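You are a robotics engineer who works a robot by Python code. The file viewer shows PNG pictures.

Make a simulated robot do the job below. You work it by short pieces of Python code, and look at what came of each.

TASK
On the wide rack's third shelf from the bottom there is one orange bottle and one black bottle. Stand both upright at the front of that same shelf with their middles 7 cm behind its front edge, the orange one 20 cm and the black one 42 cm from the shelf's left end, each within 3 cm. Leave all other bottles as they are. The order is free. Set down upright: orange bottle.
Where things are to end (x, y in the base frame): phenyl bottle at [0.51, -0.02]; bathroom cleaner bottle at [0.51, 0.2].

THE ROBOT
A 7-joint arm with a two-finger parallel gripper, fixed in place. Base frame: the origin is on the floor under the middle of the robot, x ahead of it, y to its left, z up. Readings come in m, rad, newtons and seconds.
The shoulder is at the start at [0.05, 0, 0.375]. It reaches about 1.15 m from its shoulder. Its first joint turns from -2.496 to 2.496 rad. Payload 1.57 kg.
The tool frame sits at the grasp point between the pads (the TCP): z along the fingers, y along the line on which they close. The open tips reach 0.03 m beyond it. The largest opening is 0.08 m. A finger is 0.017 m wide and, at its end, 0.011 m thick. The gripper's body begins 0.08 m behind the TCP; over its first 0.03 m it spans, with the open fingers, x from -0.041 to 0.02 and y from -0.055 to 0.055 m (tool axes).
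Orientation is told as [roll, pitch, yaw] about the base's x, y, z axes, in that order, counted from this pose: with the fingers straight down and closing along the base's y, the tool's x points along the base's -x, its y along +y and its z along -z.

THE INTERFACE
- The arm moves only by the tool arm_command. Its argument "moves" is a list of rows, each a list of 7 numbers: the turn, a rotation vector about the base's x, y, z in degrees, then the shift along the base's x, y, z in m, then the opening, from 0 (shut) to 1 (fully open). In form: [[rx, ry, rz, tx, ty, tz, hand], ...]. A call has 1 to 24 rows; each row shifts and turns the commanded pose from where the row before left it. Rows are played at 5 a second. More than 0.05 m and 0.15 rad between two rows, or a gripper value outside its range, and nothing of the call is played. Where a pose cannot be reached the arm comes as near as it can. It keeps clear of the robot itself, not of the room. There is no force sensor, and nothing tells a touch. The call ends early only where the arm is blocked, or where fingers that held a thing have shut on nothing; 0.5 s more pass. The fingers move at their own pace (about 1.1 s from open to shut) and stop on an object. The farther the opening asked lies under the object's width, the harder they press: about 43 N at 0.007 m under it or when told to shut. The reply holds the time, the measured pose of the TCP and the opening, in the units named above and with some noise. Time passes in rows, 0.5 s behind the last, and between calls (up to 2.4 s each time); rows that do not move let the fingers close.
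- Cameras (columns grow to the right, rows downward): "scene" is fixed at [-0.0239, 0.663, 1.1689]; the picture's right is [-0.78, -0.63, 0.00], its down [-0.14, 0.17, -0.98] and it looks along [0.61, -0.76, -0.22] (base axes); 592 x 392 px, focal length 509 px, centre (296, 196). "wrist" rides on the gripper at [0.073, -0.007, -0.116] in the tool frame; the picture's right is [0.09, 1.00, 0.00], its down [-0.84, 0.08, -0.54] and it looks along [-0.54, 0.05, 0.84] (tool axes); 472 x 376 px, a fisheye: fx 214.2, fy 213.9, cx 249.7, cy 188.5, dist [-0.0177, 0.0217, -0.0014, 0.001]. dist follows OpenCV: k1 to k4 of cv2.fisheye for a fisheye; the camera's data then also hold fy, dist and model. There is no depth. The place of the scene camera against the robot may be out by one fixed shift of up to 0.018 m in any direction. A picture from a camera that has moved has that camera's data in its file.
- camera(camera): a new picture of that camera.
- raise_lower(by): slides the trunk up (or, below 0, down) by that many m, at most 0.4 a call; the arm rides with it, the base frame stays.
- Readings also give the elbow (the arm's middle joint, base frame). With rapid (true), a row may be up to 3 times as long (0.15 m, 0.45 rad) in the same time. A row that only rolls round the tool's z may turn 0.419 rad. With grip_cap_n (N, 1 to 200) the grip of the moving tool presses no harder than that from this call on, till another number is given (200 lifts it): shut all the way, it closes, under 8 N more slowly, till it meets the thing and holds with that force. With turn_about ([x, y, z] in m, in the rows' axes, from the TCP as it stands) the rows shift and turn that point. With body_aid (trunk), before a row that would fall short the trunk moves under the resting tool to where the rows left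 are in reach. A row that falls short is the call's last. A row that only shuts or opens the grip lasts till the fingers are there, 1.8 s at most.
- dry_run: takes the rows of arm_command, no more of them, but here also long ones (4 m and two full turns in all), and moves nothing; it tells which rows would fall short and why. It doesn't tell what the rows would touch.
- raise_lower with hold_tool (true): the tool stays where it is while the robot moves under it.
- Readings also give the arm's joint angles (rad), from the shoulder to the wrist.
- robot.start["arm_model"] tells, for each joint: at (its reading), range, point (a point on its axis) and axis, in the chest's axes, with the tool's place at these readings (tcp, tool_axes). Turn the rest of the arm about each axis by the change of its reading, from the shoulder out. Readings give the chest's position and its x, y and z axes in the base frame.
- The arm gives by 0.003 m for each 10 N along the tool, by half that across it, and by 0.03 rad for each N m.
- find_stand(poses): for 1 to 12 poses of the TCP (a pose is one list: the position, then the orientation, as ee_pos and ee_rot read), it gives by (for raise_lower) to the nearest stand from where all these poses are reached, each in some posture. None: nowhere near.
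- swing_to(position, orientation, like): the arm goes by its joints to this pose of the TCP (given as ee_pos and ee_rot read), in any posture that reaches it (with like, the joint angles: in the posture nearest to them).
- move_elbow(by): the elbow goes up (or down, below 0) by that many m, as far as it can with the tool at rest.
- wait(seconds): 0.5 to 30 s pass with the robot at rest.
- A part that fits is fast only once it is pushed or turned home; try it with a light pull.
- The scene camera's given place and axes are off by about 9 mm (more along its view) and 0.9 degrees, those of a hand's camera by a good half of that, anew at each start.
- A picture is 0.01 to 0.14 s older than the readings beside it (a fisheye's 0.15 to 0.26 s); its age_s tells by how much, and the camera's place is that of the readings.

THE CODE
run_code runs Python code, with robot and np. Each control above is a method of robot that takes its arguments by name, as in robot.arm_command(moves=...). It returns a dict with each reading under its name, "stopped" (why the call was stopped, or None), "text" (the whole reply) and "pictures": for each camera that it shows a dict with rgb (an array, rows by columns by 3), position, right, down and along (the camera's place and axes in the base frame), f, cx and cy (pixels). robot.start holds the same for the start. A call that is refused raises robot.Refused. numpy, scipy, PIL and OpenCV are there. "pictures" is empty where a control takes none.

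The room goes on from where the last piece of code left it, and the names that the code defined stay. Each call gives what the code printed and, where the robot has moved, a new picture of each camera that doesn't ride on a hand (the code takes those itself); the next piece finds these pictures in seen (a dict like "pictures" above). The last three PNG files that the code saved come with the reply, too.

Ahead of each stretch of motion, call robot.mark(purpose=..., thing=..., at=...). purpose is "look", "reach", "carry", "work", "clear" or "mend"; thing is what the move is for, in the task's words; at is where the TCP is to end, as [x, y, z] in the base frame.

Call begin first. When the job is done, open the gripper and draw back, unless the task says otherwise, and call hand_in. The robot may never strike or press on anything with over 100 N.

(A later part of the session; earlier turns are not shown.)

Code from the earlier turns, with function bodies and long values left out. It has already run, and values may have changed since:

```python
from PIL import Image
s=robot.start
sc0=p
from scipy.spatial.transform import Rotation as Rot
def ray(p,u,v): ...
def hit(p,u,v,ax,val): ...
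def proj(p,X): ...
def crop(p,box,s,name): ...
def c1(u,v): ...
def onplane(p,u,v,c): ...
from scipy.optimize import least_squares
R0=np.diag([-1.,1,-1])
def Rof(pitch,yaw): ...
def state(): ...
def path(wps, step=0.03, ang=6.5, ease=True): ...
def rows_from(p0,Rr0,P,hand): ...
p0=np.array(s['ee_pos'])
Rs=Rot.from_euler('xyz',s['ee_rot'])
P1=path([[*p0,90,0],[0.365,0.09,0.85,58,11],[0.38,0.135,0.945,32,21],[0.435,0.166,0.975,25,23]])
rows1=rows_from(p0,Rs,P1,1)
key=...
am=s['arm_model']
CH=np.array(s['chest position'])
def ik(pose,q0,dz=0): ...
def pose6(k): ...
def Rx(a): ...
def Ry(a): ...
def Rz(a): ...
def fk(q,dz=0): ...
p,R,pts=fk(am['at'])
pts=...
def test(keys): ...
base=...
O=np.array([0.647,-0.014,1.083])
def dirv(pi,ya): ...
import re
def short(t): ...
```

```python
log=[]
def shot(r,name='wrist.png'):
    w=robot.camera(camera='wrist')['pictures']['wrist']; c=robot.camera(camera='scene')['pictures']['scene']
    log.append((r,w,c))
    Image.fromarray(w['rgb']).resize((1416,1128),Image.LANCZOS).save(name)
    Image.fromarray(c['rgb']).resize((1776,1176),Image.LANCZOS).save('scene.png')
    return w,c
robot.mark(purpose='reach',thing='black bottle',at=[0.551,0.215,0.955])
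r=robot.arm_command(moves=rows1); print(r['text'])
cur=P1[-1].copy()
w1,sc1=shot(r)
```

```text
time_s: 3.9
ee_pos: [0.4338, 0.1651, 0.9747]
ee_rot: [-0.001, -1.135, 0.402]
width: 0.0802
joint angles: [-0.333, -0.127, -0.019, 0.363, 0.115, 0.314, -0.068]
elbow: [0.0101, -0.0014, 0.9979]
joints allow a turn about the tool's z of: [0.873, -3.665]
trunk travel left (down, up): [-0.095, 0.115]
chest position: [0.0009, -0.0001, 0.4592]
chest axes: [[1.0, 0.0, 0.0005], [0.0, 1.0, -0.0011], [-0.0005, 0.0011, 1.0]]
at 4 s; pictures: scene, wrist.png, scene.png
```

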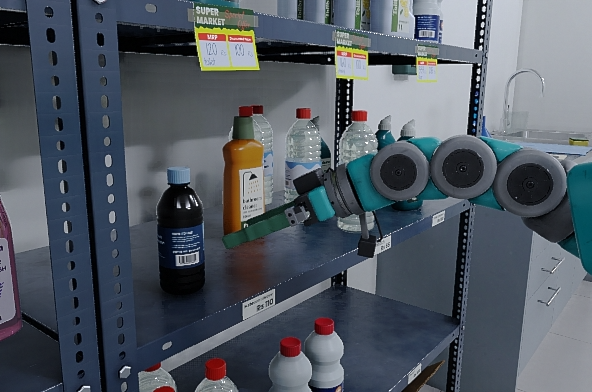

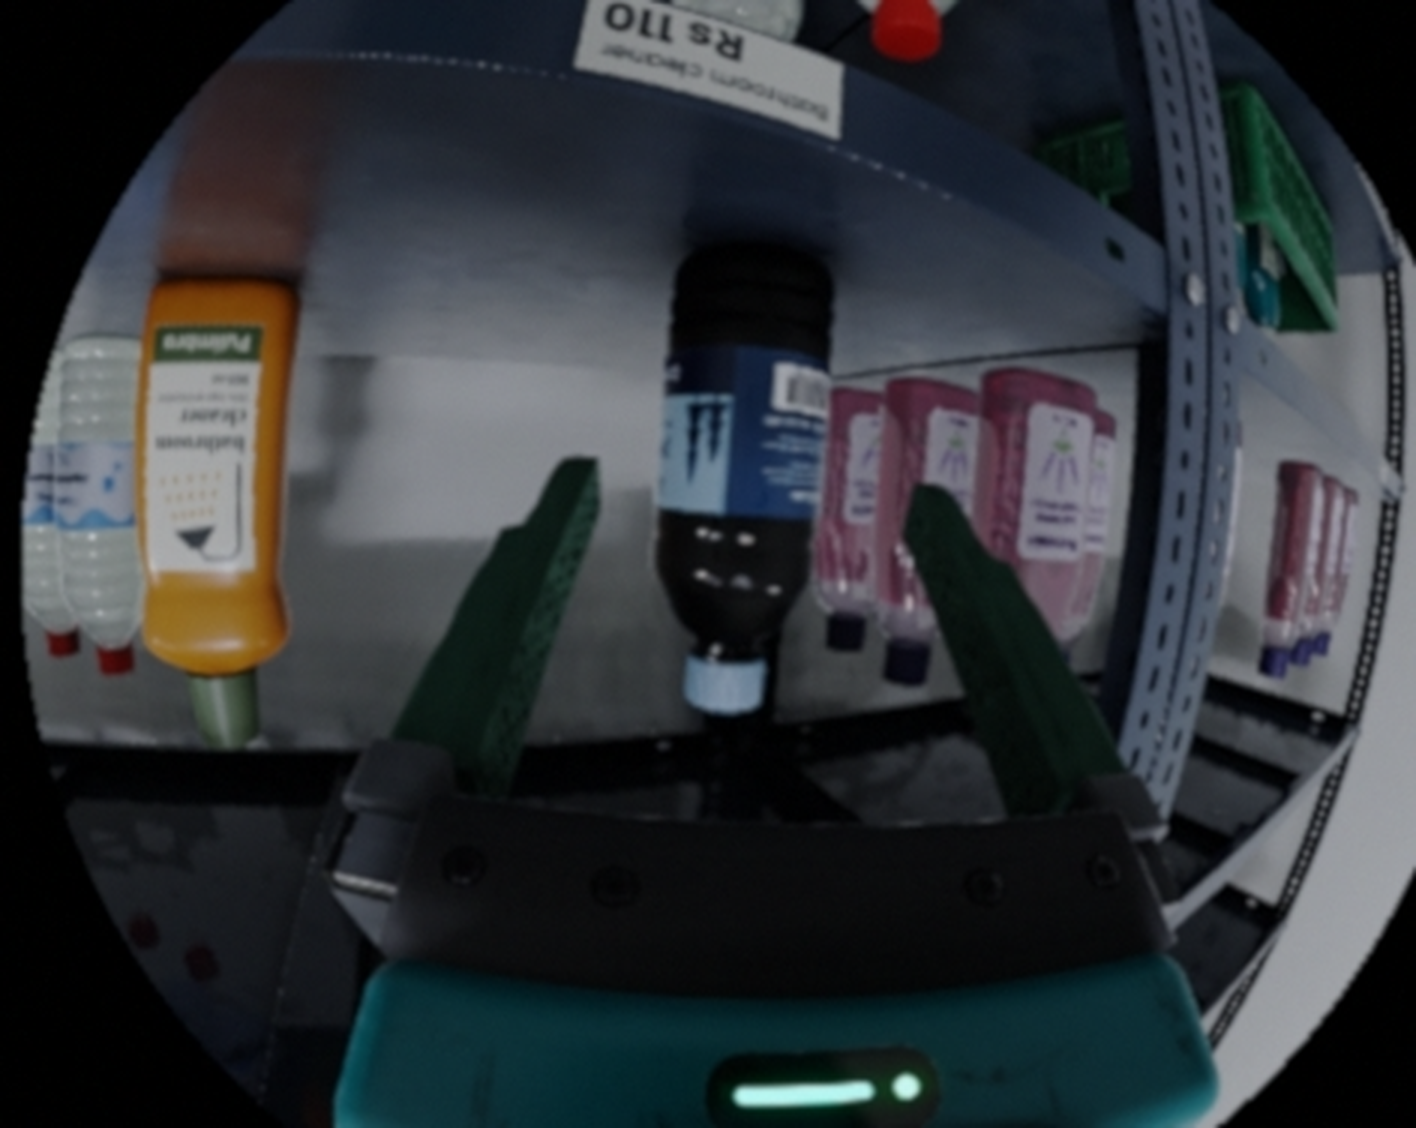

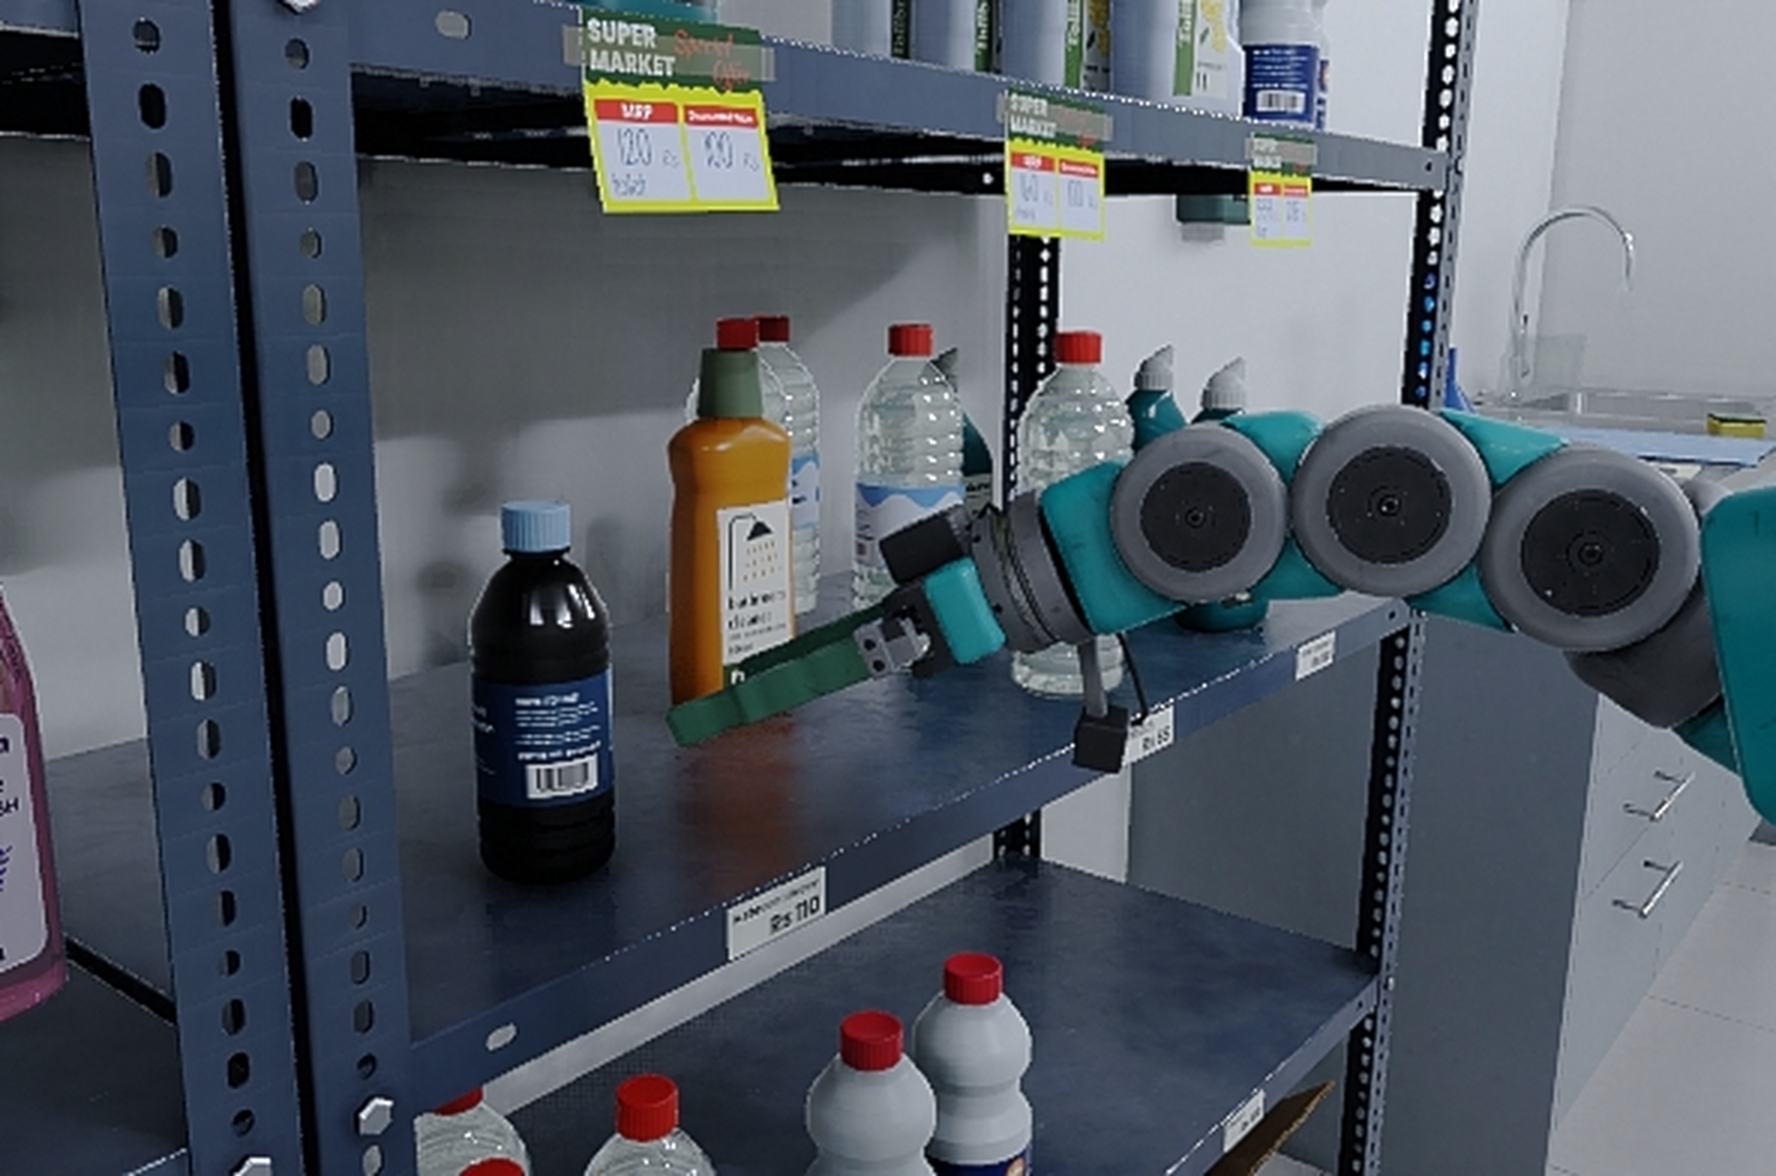

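```python
def fkR(q,dz=0):
    p=CH+np.array([0.0498,0,dz]); R=Rz(-q[0]); out=[]
    def adv(L):
        nonlocal p; out.append((p,R)); p=p+R[:,2]*L
    for i in range(3): R=R@Ry(q[1]); adv(.072)
    for i in range(2): R=R@Rx(q[2]); adv(.072)
    for i in range(4): R=R@Ry(q[3]); adv(.072)
    R=R@Rz(q[4]); adv(.0635)
    for L in(.072,.072,.06): R=R@Ry(q[5]); adv(L)
    R=R@Rz(q[6]); adv(.155)
    return p,out
def toolR(r): return Rot.from_euler('xyz',r['ee_rot']).as_matrix()@R0
def hub(r,i,h):
    p,o=fkR(r['joint angles']); return o[i][0]+o[i][1][:,1]*h+(np.array(r['ee_pos'])-p)
def adj(p,d,local=False):
    q=dict(p); M=np.stack([p['right'],p['down'],p['along']],1)
    q['position']=p['position']+(M@d[:3] if local else d[:3]); M=M@Rot.from_rotvec(d[3:]).as_matrix()
    q['right'],q['down'],q['along']=M.T; return q
r1=r
hubs=[(s,12,(935,712)),(s,11,(1015,607)),(s,10,(1157,576)),(s,8,(1455,726)),(s,7,(1601,859)),(s,6,(1703,1030)),(r1,12,(1195,517)),(r1,11,(1388,505)),(r1,10,(1589,553))]
# name: init, scene px, wrist obs
feats={'bcap':([.55,.213,1.038],(536,527),[(w1,(725,683))]),
 'ocap':([.645,-.015,1.085],(730,383),[(w1,(223,709))]),
 'labTL':([.44,.2,.872],(727,909),[(w1,(839,139))]),'labTR':([.44,.135,.872],(825,867),[(w1,(574,67))]),'labBL':([.44,.2,.85],(728,961),[(w1,(843,65))]),
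 'bolt':([.435,.38,.85],(376,1115),[(w1,(1193,290))]),'slot':([.44,.33,.86],(501,1037),[(w1,(1115,248))]),
 'wc1':([.77,-.15,1.1],(737,333),[(w1,(115,660))]),'wc2':([.8,-.25,1.1],(771,329),[(w1,(63,643))])}
ftips=[((0,-.04,.03),(597,475)),((0,.04,.03),(909,500))]
stips=[(r1,(0,.051,.03),(675,727))]
def bundle():
    names=list(feats)
    def f(x):
        S=adj(sc0,x[:6]); res=[x[:3]/.012,x[3:6]/.012,x[6:9]/.004,x[9:12]/.007,[(x[12]-.04)/.01,(x[13]-.04)/.01]]
        for rr,i,uv in hubs: res.append((proj(S,hub(rr,i,x[12] if i>9 else x[13]))[0]-np.array(uv)/3)/0.8)
        for t,uv in ftips: res.append((proj(adj(w1,x[6:12],True),r1['ee_pos']+toolR(r1)@np.array(t))[0]-np.array(uv)/3)/[1.2,3])
        for rr,t,uv in stips: res.append((proj(S,rr['ee_pos']+toolR(rr)@np.array(t))[0]-np.array(uv)/3)/2)
        for j,n in enumerate(names):
            X=x[14+3*j:17+3*j]; _,uv,ws=feats[n]
            if uv: res.append((proj(S,X)[0]-np.array(uv)/3)/0.7)
            for w,uv in ws: res.append((proj(adj(w,x[6:12],True),X)[0]-np.array(uv)/3)/0.8)
        return np.concatenate(res)
    x0=np.r_[np.zeros(12),.04,.04,np.concatenate([feats[n][0] for n in names])]
    o=least_squares(f,x0); print('cost',o.cost,len(o.fun),o.x[:14])
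    C=np.sqrt(np.diag(np.linalg.inv(o.jac.T@o.jac)))
    for j,n in enumerate(names): print(n,o.x[14+3*j:17+3*j],C[14+3*j:17+3*j])
    return o.x
X=bundle(); S=adj(sc0,X[:6]); W1=adj(w1,X[6:12],True)
for t,uv in ftips: print(proj(W1,r1['ee_pos']+toolR(r1)@np.array(t))*3,uv)
bc=X[14:17]
for uv in[(657,510),(820,520),(672,320),(832,320)]: print(onplane(W1,uv[0]/3,uv[1]/3,bc))
for uv in[(100,740),(381,740),(115,1050),(391,1050),(232,470)]: print('s',onplane(S,*c1(*uv),bc))
```

```text
cost 10.066362804129874 74 [-0.0076  0.004   0.0002  0.0065  0.0086 -0.0092 -0.0035  0.0013  0.0014
  0.0039  0.0026  0.0071  0.042   0.0504]
bcap [0.5411 0.2094 1.0403] [0.0023 0.0014 0.0013]
ocap [ 0.6489 -0.035   1.0881] [0.0049 0.003  0.0019]
labTL [0.4428 0.1841 0.8652] [0.0018 0.0013 0.0014]
labTR [0.442  0.1148 0.8655] [0.0023 0.0011 0.0016]
labBL [0.4426 0.1843 0.8391] [0.0019 0.0014 0.0015]
bolt [0.4407 0.3759 0.8491] [0.0019 0.002  0.0018]
slot [0.4454 0.3138 0.8528] [0.0018 0.0018 0.0016]
wc1 [ 0.7926 -0.1909  1.1081] [0.0091 0.0068 0.0029]
wc2 [ 0.8296 -0.2693  1.1072] [0.0112 0.0092 0.0033]
[[597.8741 487.3895]] (597, 475)
[[905.9013 511.0153]] (909, 500)
[0.5544 0.1806 0.9717]
[0.5274 0.239  0.9708]
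[0.5545 0.1803 0.8952]
[0.5279 0.2379 0.8899]
s [0.5615 0.235  0.9866]
s [0.5203 0.1835 0.9835]
s [0.5616 0.2351 0.9086]
s [0.5202 0.1833 0.9038]
s [0.5408 0.2091 1.0509]
at 4 s; pictures: none, as the robot has not moved
```

```python
def plan(wps,hand,step=0.03,ang=6.5):
    P=path([cur]+[list(w) for w in wps],step,ang)
    H=hand if np.isscalar(hand) else np.linspace(hand[0],hand[1],len(P))
    return P,rows_from(cur[:3],Rof(cur[3],cur[4]),P,H)
B=np.array([0.542,0.210,0.953])
P,rows=plan([[0.48,0.1837,0.962,25,23],[*B,25,23]],1,step=0.022)
rows+=[[0,0,0,0,0,0,0]]
print(robot.dry_run(moves=rows)['text'])
robot.mark(purpose='reach',thing='black bottle',at=B.tolist())
r=robot.arm_command(moves=rows,grip_cap_n=32); print(r['text'],r['stopped']); cur=P[-1].copy()
r2=r; w2,sc2=shot(r)
```

```text
every row is in reach
time_s: 7.6
ee_pos: [0.5415, 0.2089, 0.9525]
ee_rot: [-0.003, -1.131, 0.408]
width: 0.066
joint angles: [-0.335, -0.04, -0.026, 0.325, 0.119, 0.276, -0.066]
elbow: [0.11, 0.0382, 0.997]
joints allow a turn about the tool's z of: [1.396, -3.491]
trunk travel left (down, up): [-0.095, 0.115]
chest position: [0.0013, 0.0001, 0.4592]
chest axes: [[1.0, 0.0, -0.0004], [0.0, 1.0, -0.0015], [0.0004, 0.0015, 1.0]] None
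at 8 s; pictures: scene, wrist.png, scene.png
```

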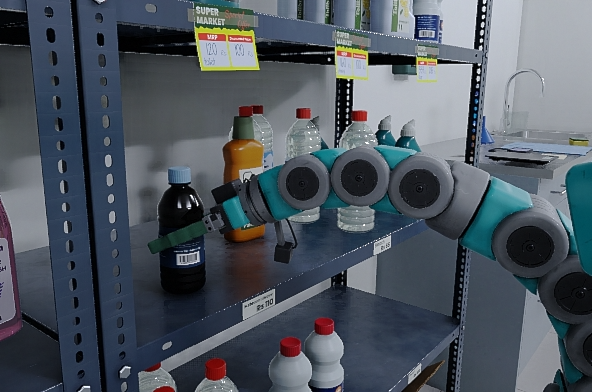

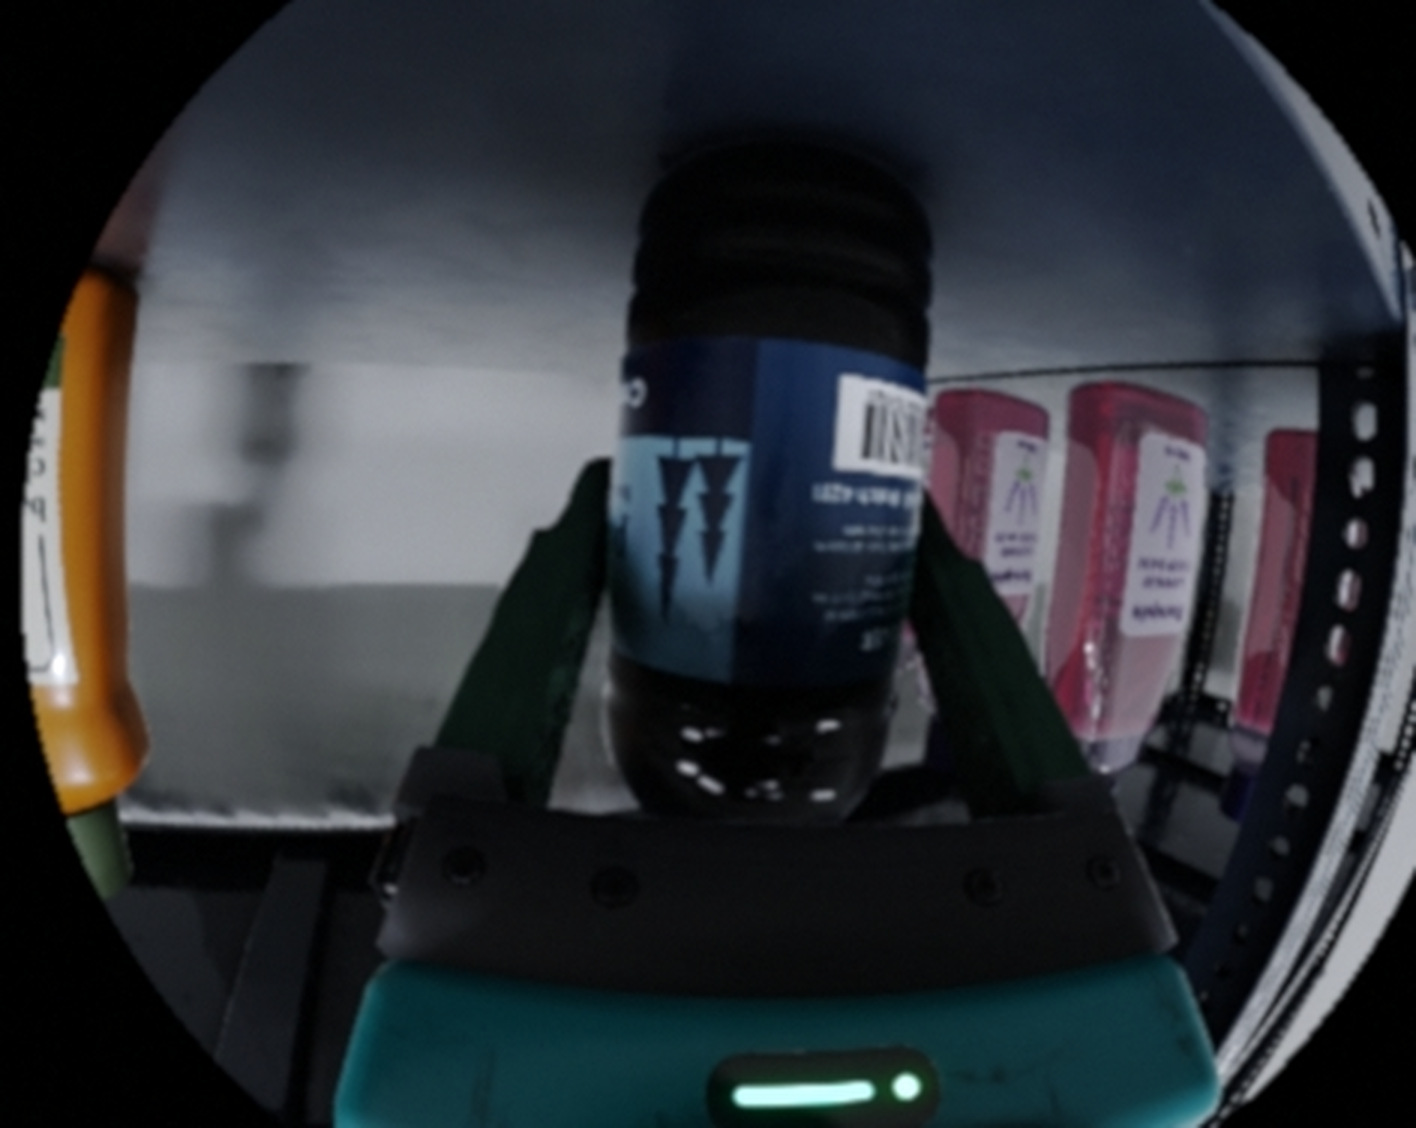

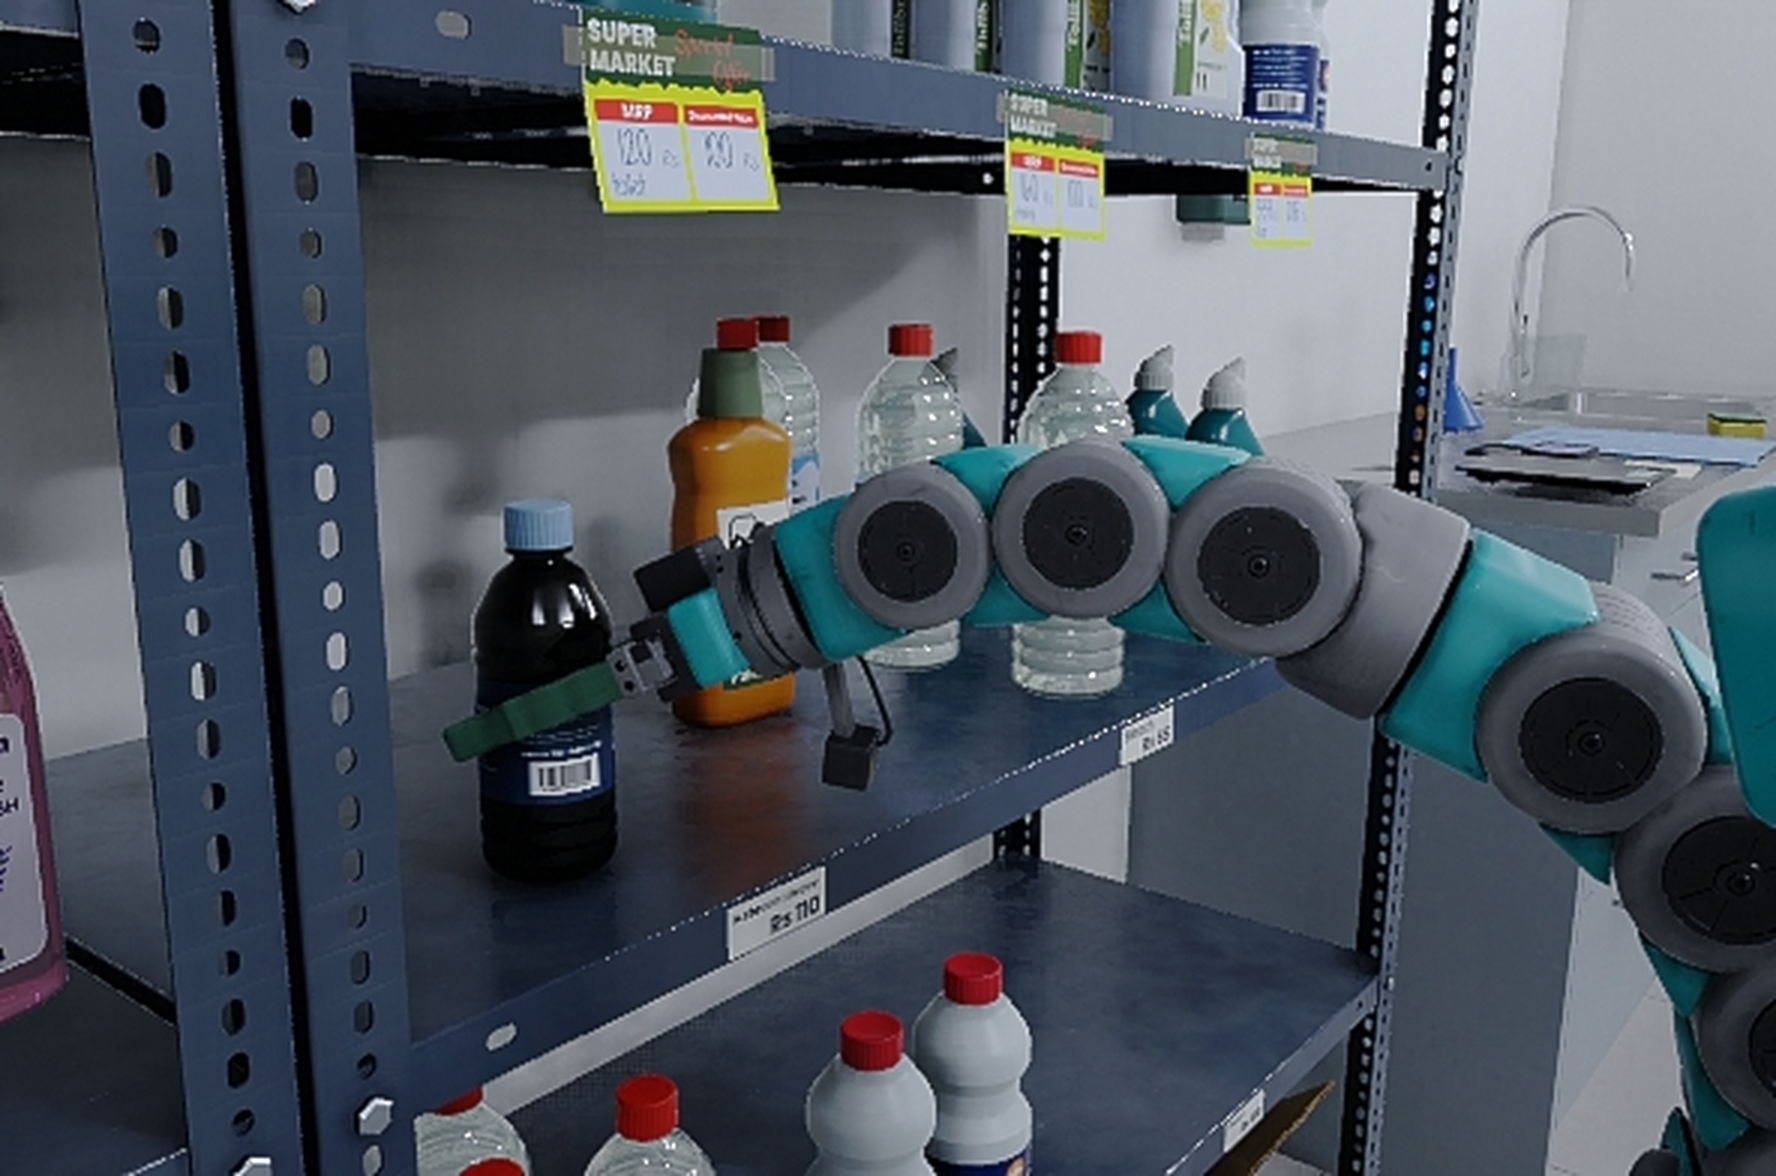

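```python
BG=np.array([0.511,-0.023,0.9525])
P,rows=plan([[0.540,0.203,0.972,25,22.5],[0.522,0.095,0.978,25,8],[0.511,-0.018,0.970,25,-7.5],[*BG,25,-8]],0,step=0.022)
print(P); d=robot.dry_run(moves=rows)['text']; print(d)
assert d.startswith('every')
robot.mark(purpose='carry',thing='black bottle',at=BG.tolist())
r=robot.arm_command(moves=rows); print(r['text'],r['stopped']); cur=P[-1].copy()
r3=r; w3,sc3=shot(r)
```

```text
[[ 0.5413  0.2078  0.9624 25.     22.8751]
 [ 0.5384  0.1962  0.9734 25.     21.8304]
 [ 0.5344  0.1752  0.9757 25.     19.1977]
 [ 0.5307  0.154   0.9769 25.     16.2889]
 [ 0.5273  0.1328  0.9776 25.     13.2947]
 [ 0.5242  0.1116  0.9779 25.     10.2928]
 [ 0.5214  0.0903  0.978  25.      7.3557]
 [ 0.5189  0.0689  0.9777 25.      4.3964]
 [ 0.5166  0.0476  0.9772 25.      1.3978]
 [ 0.5144  0.0262  0.9761 25.     -1.6018]
 [ 0.5124  0.0049  0.9744 25.     -4.5579]
 [ 0.511  -0.0162  0.9707 25.     -7.3003]
 [ 0.511  -0.0219  0.9589 25.     -7.9063]
 [ 0.511  -0.023   0.9525 25.     -8.    ]]
every row is in reach
time_s: 10.8
ee_pos: [0.5079, -0.0233, 0.9543]
ee_rot: [-0.001, -1.134, -0.136]
width: 0.066
joint angles: [0.054, -0.103, -0.042, 0.37, -0.026, 0.279, 0.115]
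elbow: [0.0498, 0.023, 0.9943]
joints allow a turn about the tool's z of: [0.175, -3.84]
trunk travel left (down, up): [-0.095, 0.115]
chest position: [0.0012, -0.0001, 0.4592]
chest axes: [[1.0, 0.0, -0.0002], [0.0, 1.0, -0.001], [0.0002, 0.001, 1.0]] None
at 11 s; pictures: scene, wrist.png, scene.png
```

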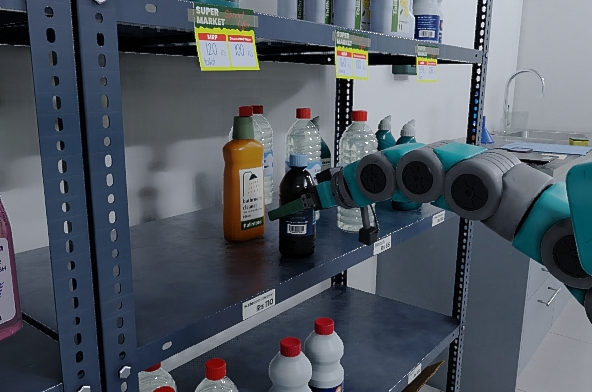

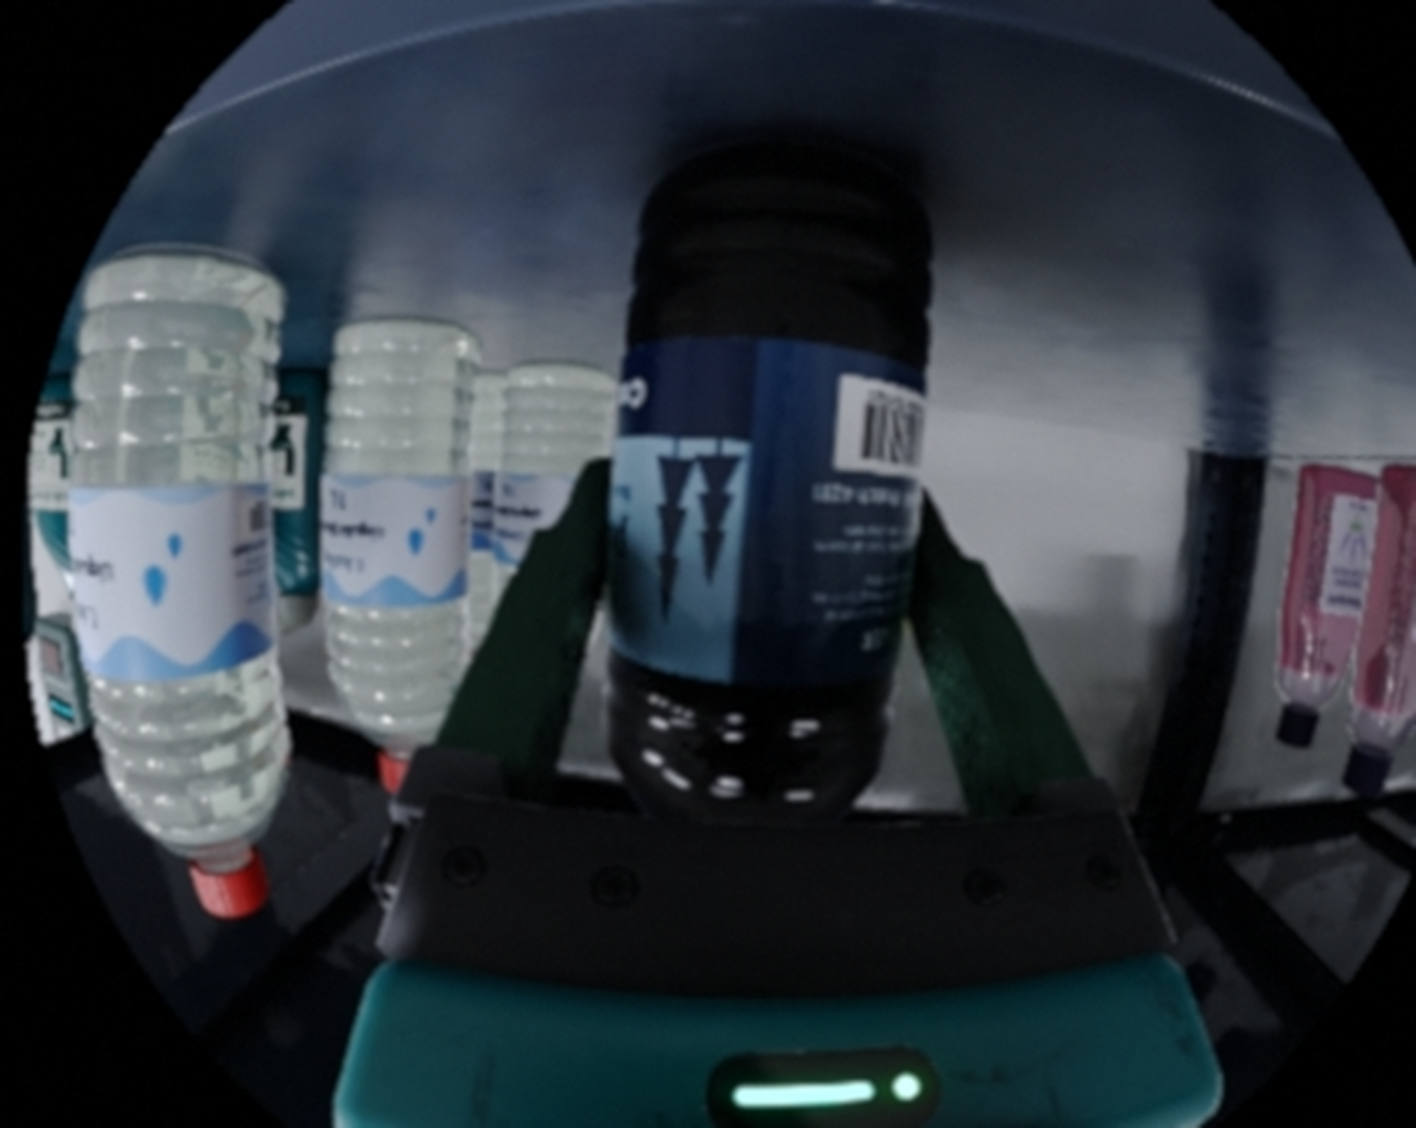

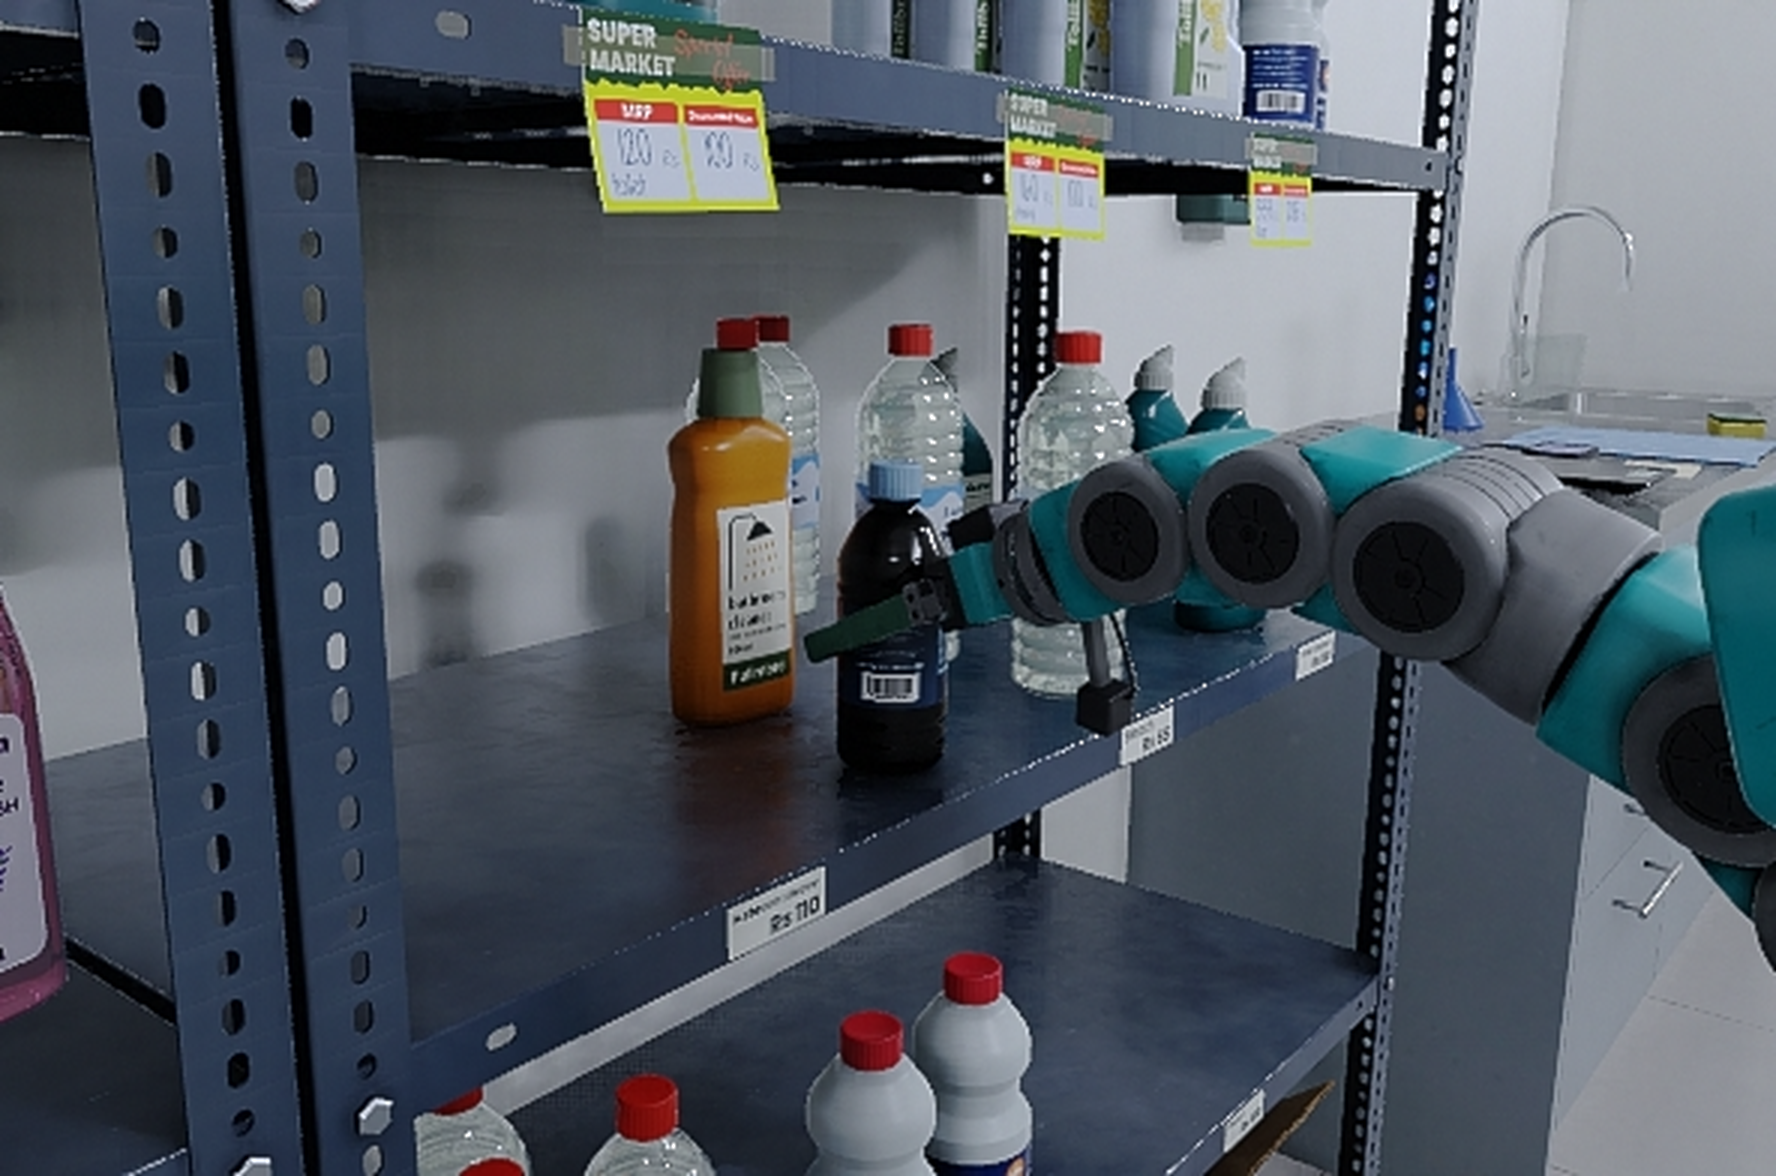

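```python
hubs+=[(r2,12,(906,551)),(r2,11,(1077,534)),(r2,10,(1258,566)),(r2,8,(1590,741)),(r2,7,(1741,883)),(r3,12,(1119,538)),(r3,11,(1252,532)),(r3,10,(1406,577))]
stips+=[(r2,(0,.044,.03),(451,744)),(r3,(0,.044,.03),(809,650))]
X=bundle(); S=adj(sc0,X[:6]); W1=adj(w1,X[6:12],True)
for n,(u,v) in dict(e1=(412,1045),e3=(890,830),e4=(1120,728),up1=(352,65),up2=(1000,142),tag1a=(605,212),tag1b=(778,208),tag2a=(1010,235),tag2b=(1105,237),post=(410,1000),postl=(298,1000)).items():
    print(n,hit(S,u/3,v/3,0,0.441))
print('black cap now',hit(S,895/3,481/3,1,-0.0233))
def handpts():
    L=[]
    for sy in(-1,1):
        for z in np.arange(-.08,.031,.01): L.append([0,sy*.047,z,.010])
    for x in(-.035,-.012,.012):
        for y in np.arange(-.048,.049,.016):
            for z in(-.088,-.11): L.append([x,y,z,.011])
    for z in(-.135,-.155): L.append([0,0,z,.036])
    for z in(-.185,-.215,-.25): L.append([0,0,z,.052])
    L+=[[.08,-.007,-.128,.022],[.055,-.005,-.15,.018]]
    return np.array(L)
HP=handpts()
def dbox(Q,lo,hi): return np.linalg.norm(np.maximum(np.maximum(np.array(lo)-Q,Q-np.array(hi)),0),axis=1)
def dcyl(Q,c,segs):
    rr=np.hypot(Q[:,0]-c[0],Q[:,1]-c[1])
    return np.min([np.hypot(np.maximum(rr-R,0),np.maximum(np.maximum(a-Q[:,2],Q[:,2]-b),0)) for R,a,b in segs],0)
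def clear(k):
    Q=k[:3]+HP[:,:3]@(Rof(k[3],k[4]).as_matrix()@R0).T; f=lambda d:round(float((d-HP[:,3]).min()),3)
    return dict(black=f(dcyl(Q,(.508,-.023),[(.034,.87,1.0),(.027,1,1.018),(.017,1,1.052)])),tag1=f(dbox(Q,(.435,.14,1.18),(.447,.255,1.26))),tag2=f(dbox(Q,(.435,-.14,1.178),(.447,-.025,1.26))),up=f(dbox(Q,(.44,-.6,1.222),(.9,.4,1.26))),sh=f(dbox(Q,(.44,-.6,.84),(.9,.4,.87))),post=f(dbox(Q,(.44,.358,0),(.48,.45,2))))
O=np.array([*X[17:19],1.085]); PI,YA=9,-34
pre=O-0.095*dirv(PI,YA)
wps=[[0.465,-0.0165,0.985,24,-8],[0.445,0.0,1.035,19,-10],[0.475,0.05,1.088,12,-19],[0.53,0.042,1.101,9.5,-30],[*pre,PI,YA]]
P,rows=plan(wps,1)
for k in P: print(k,clear(k))
print(robot.dry_run(moves=rows)['text'])
for yf in(-31,-28,-25):
    G=np.array([.511,.2,1.085])
    ks=np.array(wps+[[*O,PI,YA],[*(O+[0,0,.012]),PI,YA],[.59,.09,1.097,PI,(YA+yf)/2],[.55,.15,1.097,PI,yf],[.515,.195,1.096,PI,yf],[*G,PI,yf],[*(G-.04*dirv(PI,yf)),PI,yf],[*(G-.1*dirv(PI,yf)),PI,yf]])
    print(yf,short(robot.dry_run(moves=rows_from(cur[:3],Rof(*cur[3:]),ks,1))['text']))
for k in ks[5:]: print(k,clear(k))
```

```text
cost 32.27677287942894 94 [-0.0134  0.0038 -0.0063  0.0151  0.0015 -0.013  -0.0042  0.001   0.001
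  0.0079  0.0075  0.0038  0.0448  0.0485]
bcap [0.542  0.2106 1.0391] [0.0018 0.0012 0.0011]
ocap [ 0.6536 -0.0353  1.0892] [0.0043 0.003  0.0017]
labTL [0.4432 0.1839 0.8635] [0.0014 0.0011 0.0012]
labTR [0.4431 0.1142 0.864 ] [0.0019 0.001  0.0014]
labBL [0.443  0.184  0.8372] [0.0015 0.0012 0.0013]
bolt [0.4396 0.3763 0.8462] [0.0017 0.0015 0.0015]
slot [0.4449 0.314  0.8503] [0.0015 0.0014 0.0013]
wc1 [ 0.8026 -0.194   1.1109] [0.0084 0.0068 0.0026]
wc2 [ 0.8421 -0.2746  1.1107] [0.0104 0.0092 0.003 ]
e1 [0.441  0.3582 0.8666]
e3 [0.441  0.0634 0.8689]
e4 [ 0.441  -0.1768  0.8698]
up1 [0.441  0.3602 1.2265]
up2 [ 0.441  -0.0217  1.2276]
tag1a [0.441  0.2509 1.1823]
tag1b [0.441  0.1501 1.1875]
tag2a [ 0.441  -0.0335  1.1801]
tag2b [ 0.441  -0.1325  1.1813]
post [0.441  0.3579 0.8853]
postl [0.441  0.4032 0.9029]
black cap now [ 0.5096 -0.0233  1.0409]
[ 0.4998 -0.0225  0.9575 24.9514 -8.    ] {'black': 0.002, 'tag1': 0.167, 'tag2': 0.125, 'up': 0.163, 'sh': 0.065, 'post': 0.31}
[ 0.4802 -0.0201  0.9697 24.6092 -8.    ] {'black': 0.002, 'tag1': 0.159, 'tag2': 0.126, 'up': 0.164, 'sh': 0.077, 'post': 0.31}
[ 0.4621 -0.0154  0.9894 23.7575 -8.032 ] {'black': 0.006, 'tag1': 0.147, 'tag2': 0.117, 'up': 0.155, 'sh': 0.097, 'post': 0.308}
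[ 0.4501 -0.0087  1.013  21.5354 -8.781 ] {'black': 0.008, 'tag1': 0.133, 'tag2': 0.104, 'up': 0.142, 'sh': 0.122, 'post': 0.302}
[  0.4451   0.0015   1.0376  18.7007 -10.1876] {'black': 0.016, 'tag1': 0.113, 'tag2': 0.093, 'up': 0.125, 'sh': 0.148, 'post': 0.291}
[  0.4502   0.0193   1.0574  16.2782 -12.3187] {'black': 0.014, 'tag1': 0.088, 'tag2': 0.082, 'up': 0.108, 'sh': 0.169, 'post': 0.27}
[  0.4601   0.0385   1.0742  14.0718 -15.1223] {'black': 0.012, 'tag1': 0.061, 'tag2': 0.076, 'up': 0.09, 'sh': 0.176, 'post': 0.244}
[  0.4775   0.0499   1.0894  11.7647 -19.6436] {'black': 0.023, 'tag1': 0.034, 'tag2': 0.071, 'up': 0.072, 'sh': 0.172, 'post': 0.22}
[  0.5026   0.0472   1.0975  10.3356 -25.3119] {'black': 0.03, 'tag1': 0.018, 'tag2': 0.063, 'up': 0.06, 'sh': 0.162, 'post': 0.202}
[  0.5292   0.0422   1.101    9.5141 -29.9024] {'black': 0.035, 'tag1': 0.021, 'tag2': 0.061, 'up': 0.057, 'sh': 0.155, 'post': 0.178}
[  0.5544   0.0318   1.1008   9.1374 -32.6577] {'black': 0.039, 'tag1': 0.009, 'tag2': 0.057, 'up': 0.048, 'sh': 0.15, 'post': 0.162}
[  0.5692   0.0221   1.1003   9.0148 -33.7455] {'black': 0.041, 'tag1': 0.004, 'tag2': 0.055, 'up': 0.043, 'sh': 0.149, 'post': 0.161}
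[  0.5758   0.0172   1.0999   9.     -34.    ] {'black': 0.042, 'tag1': 0.004, 'tag2': 0.055, 'up': 0.043, 'sh': 0.149, 'post': 0.162}
every row is in reach
-31 ok
-28 ok
-25 ok
[  0.6536  -0.0353   1.085    9.     -34.    ] {'black': 0.017, 'tag1': 0.015, 'tag2': 0.073, 'up': 0.046, 'sh': 0.134, 'post': 0.203}
[  0.6536  -0.0353   1.097    9.     -34.    ] {'black': 0.021, 'tag1': 0.006, 'tag2': 0.067, 'up': 0.034, 'sh': 0.146, 'post': 0.203}
[  0.59    0.09    1.097   9.    -29.5  ] {'black': 0.078, 'tag1': 0.002, 'tag2': 0.117, 'up': 0.044, 'sh': 0.146, 'post': 0.108}
[  0.55    0.15    1.097   9.    -25.   ] {'black': 0.108, 'tag1': 0.02, 'tag2': 0.158, 'up': 0.059, 'sh': 0.147, 'post': 0.09}
[  0.515   0.195   1.096   9.    -25.   ] {'black': 0.142, 'tag1': 0.022, 'tag2': 0.19, 'up': 0.063, 'sh': 0.153, 'post': 0.062}
[  0.511   0.2     1.085   9.    -25.   ] {'black': 0.144, 'tag1': 0.034, 'tag2': 0.198, 'up': 0.074, 'sh': 0.144, 'post': 0.057}
[  0.4752   0.2167   1.0913   9.     -25.    ] {'black': 0.163, 'tag1': 0.039, 'tag2': 0.201, 'up': 0.073, 'sh': 0.165, 'post': 0.054}
[  0.4215   0.2417   1.1006   9.     -25.    ] {'black': 0.202, 'tag1': 0.074, 'tag2': 0.217, 'up': 0.092, 'sh': 0.204, 'post': 0.056}
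at 11 s; pictures: scene
```

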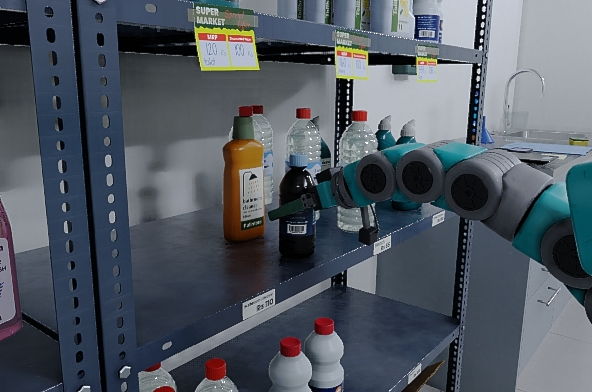

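```python
def mk(PI,YA):
    pre=O-0.095*dirv(0,YA)+[0,0,0.002]
    return [[0.463,-0.0162,0.983,24,-8],[0.438,-0.004,1.035,17,-10],[0.467,0.05,1.083,9,-19],[0.53,0.048,1.088,PI+.5,-31],[*pre,PI,YA]]
for PI in(3,5,6.5):
  for YA in(-35,-38):
    wps=mk(PI,YA); out=[]
    for yf in(-34,-32,-30,-28):
        G=np.array([.512,.2,1.085])
        ks=np.array(wps+[[*O,PI,YA],[*(O+[0,0,.012]),PI,YA],[.625,.025,1.097,PI,YA],[.59,.09,1.097,PI,(YA+yf)/2],[.55,.15,1.097,PI,yf],[.515,.195,1.096,PI,yf],[*G,PI,yf],[*(G-.04*dirv(PI,yf)),PI+1,yf],[*(G-.1*dirv(PI,yf)),PI+4,yf]])
        out.append((yf,short(robot.dry_run(moves=rows_from(cur[:3],Rof(*cur[3:]),ks,1))['text'])))
    cs=[clear(k) for k in ks[1:]]
    print(PI,YA,out,{n:min(c[n] for c in cs) for n in cs[0]})
```

```text
3 -35 [(-34, 'ok'), (-32, 'ok'), (-30, 'ok'), (-28, 'ok')] {'black': 0.013, 'tag1': 0.019, 'tag2': 0.07, 'up': 0.06, 'sh': 0.12, 'post': 0.047}
3 -38 [(-34, 'ok'), (-32, 'ok'), (-30, 'ok'), (-28, 'ok')] {'black': 0.019, 'tag1': 0.018, 'tag2': 0.078, 'up': 0.06, 'sh': 0.12, 'post': 0.047}
5 -35 [(-34, 'ok'), (-32, 'ok'), (-30, 'ok'), (-28, 'ok')] {'black': 0.015, 'tag1': 0.011, 'tag2': 0.068, 'up': 0.051, 'sh': 0.124, 'post': 0.047}
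5 -38 [(-34, 'ok'), (-32, 'ok'), (-30, 'ok'), (-28, 'ok')] {'black': 0.021, 'tag1': 0.01, 'tag2': 0.076, 'up': 0.051, 'sh': 0.124, 'post': 0.047}
6.5 -35 [(-34, 'r14: posture:0.011'), (-32, 'ok'), (-30, 'ok'), (-28, 'ok')] {'black': 0.017, 'tag1': 0.004, 'tag2': 0.067, 'up': 0.045, 'sh': 0.128, 'post': 0.047}
6.5 -38 [(-34, 'r14: posture:0.019'), (-32, 'ok'), (-30, 'ok'), (-28, 'ok')] {'black': 0.021, 'tag1': 0.003, 'tag2': 0.074, 'up': 0.045, 'sh': 0.128, 'post': 0.047}
at 11 s; pictures: scene
```

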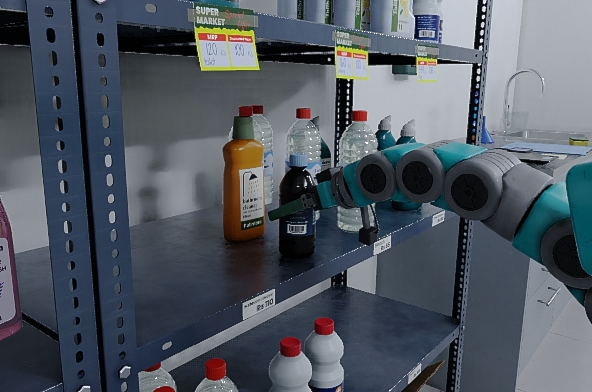

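```python
PI,YA=3,-38
wps=mk(PI,YA)
cur[2]-=0.002
P,rows=plan(wps,1)
for k in P: print(k,clear(k))
head=[[0,0,0,0,0,-0.002,0],[0,0,0,0,0,0,1]]
d=robot.dry_run(moves=head+rows)['text']; print(d); assert d.startswith('every')
n=5
robot.mark(purpose='clear',thing='black bottle',at=P[n-1][:3].tolist())
r=robot.arm_command(moves=head+rows[:n]); print(r['text'],r['stopped']); cur=P[n-1].copy()
if r['stopped'] is None:
    robot.mark(purpose='reach',thing='orange bottle',at=O.tolist())
    r=robot.arm_command(moves=rows[n:]); print(r['text'],r['stopped']); cur=P[-1].copy()
r4=r; w4,sc4=shot(r)
```

```text
[ 0.4992 -0.022   0.9557 24.9498 -8.    ] {'black': 0.003, 'tag1': 0.168, 'tag2': 0.127, 'up': 0.165, 'sh': 0.063, 'post': 0.309}
[ 0.4785 -0.0194  0.9683 24.5932 -8.    ] {'black': 0.003, 'tag1': 0.16, 'tag2': 0.128, 'up': 0.166, 'sh': 0.076, 'post': 0.309}
[ 0.4587 -0.0151  0.9886 23.6137 -8.0457] {'black': 0.007, 'tag1': 0.149, 'tag2': 0.119, 'up': 0.158, 'sh': 0.097, 'post': 0.308}
[ 0.4443 -0.0104  1.0129 20.4516 -8.7993] {'black': 0.014, 'tag1': 0.137, 'tag2': 0.109, 'up': 0.146, 'sh': 0.122, 'post': 0.305}
[  0.4382  -0.0017   1.0391  16.3932 -10.32  ] {'black': 0.024, 'tag1': 0.12, 'tag2': 0.1, 'up': 0.13, 'sh': 0.151, 'post': 0.295}
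[  0.444    0.0182   1.0588  13.6827 -12.6199] {'black': 0.02, 'tag1': 0.093, 'tag2': 0.09, 'up': 0.113, 'sh': 0.172, 'post': 0.272}
[  0.4544   0.0398   1.0746  11.2736 -15.6311] {'black': 0.018, 'tag1': 0.066, 'tag2': 0.085, 'up': 0.097, 'sh': 0.173, 'post': 0.244}
[  0.4734   0.05     1.0842   8.054  -20.5175] {'black': 0.021, 'tag1': 0.045, 'tag2': 0.082, 'up': 0.084, 'sh': 0.16, 'post': 0.22}
[  0.5008   0.0493   1.087    5.1675 -25.9298] {'black': 0.022, 'tag1': 0.038, 'tag2': 0.078, 'up': 0.08, 'sh': 0.14, 'post': 0.199}
[  0.5294   0.048    1.088    3.5103 -30.9093] {'black': 0.026, 'tag1': 0.041, 'tag2': 0.08, 'up': 0.081, 'sh': 0.127, 'post': 0.168}
[  0.5564   0.0389   1.0879   3.1247 -35.0565] {'black': 0.029, 'tag1': 0.035, 'tag2': 0.079, 'up': 0.077, 'sh': 0.123, 'post': 0.145}
[  0.5719   0.0284   1.0874   3.013  -37.1586] {'black': 0.03, 'tag1': 0.032, 'tag2': 0.078, 'up': 0.074, 'sh': 0.122, 'post': 0.139}
[  0.5787   0.0232   1.087    3.     -38.    ] {'black': 0.03, 'tag1': 0.031, 'tag2': 0.078, 'up': 0.074, 'sh': 0.122, 'post': 0.138}
every row is in reach
time_s: 14.2
ee_pos: [0.437, -0.0, 1.0392]
ee_rot: [-0.006, -1.288, -0.171]
width: 0.08
joint angles: [-0.122, -0.138, -0.056, 0.34, -0.262, 0.319, 0.326]
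elbow: [-0.0137, 0.0244, 0.9966]
joints allow a turn about the tool's z of: [0.175, -3.84]
trunk travel left (down, up): [-0.095, 0.115]
chest position: [0.0008, -0.0001, 0.459]
chest axes: [[1.0, 0.0, 0.0006], [0.0, 1.0, -0.0011], [-0.0006, 0.0011, 1.0]] None
time_s: 18.3
ee_pos: [0.5772, 0.0242, 1.088]
ee_rot: [-0.021, -1.518, -0.635]
width: 0.08
joint angles: [-0.377, 0.045, -0.098, 0.222, -1.089, 0.421, 0.984]
elbow: [0.1741, 0.1092, 0.9917]
joints allow a turn about the tool's z of: [2.094, -4.014]
trunk travel left (down, up): [-0.095, 0.115]
chest position: [0.0014, 0.0002, 0.4594]
chest axes: [[1.0, 0.0, -0.0007], [0.0, 1.0, -0.0017], [0.0007, 0.0017, 1.0]] None
at 18 s; pictures: scene, wrist.png, scene.png
```

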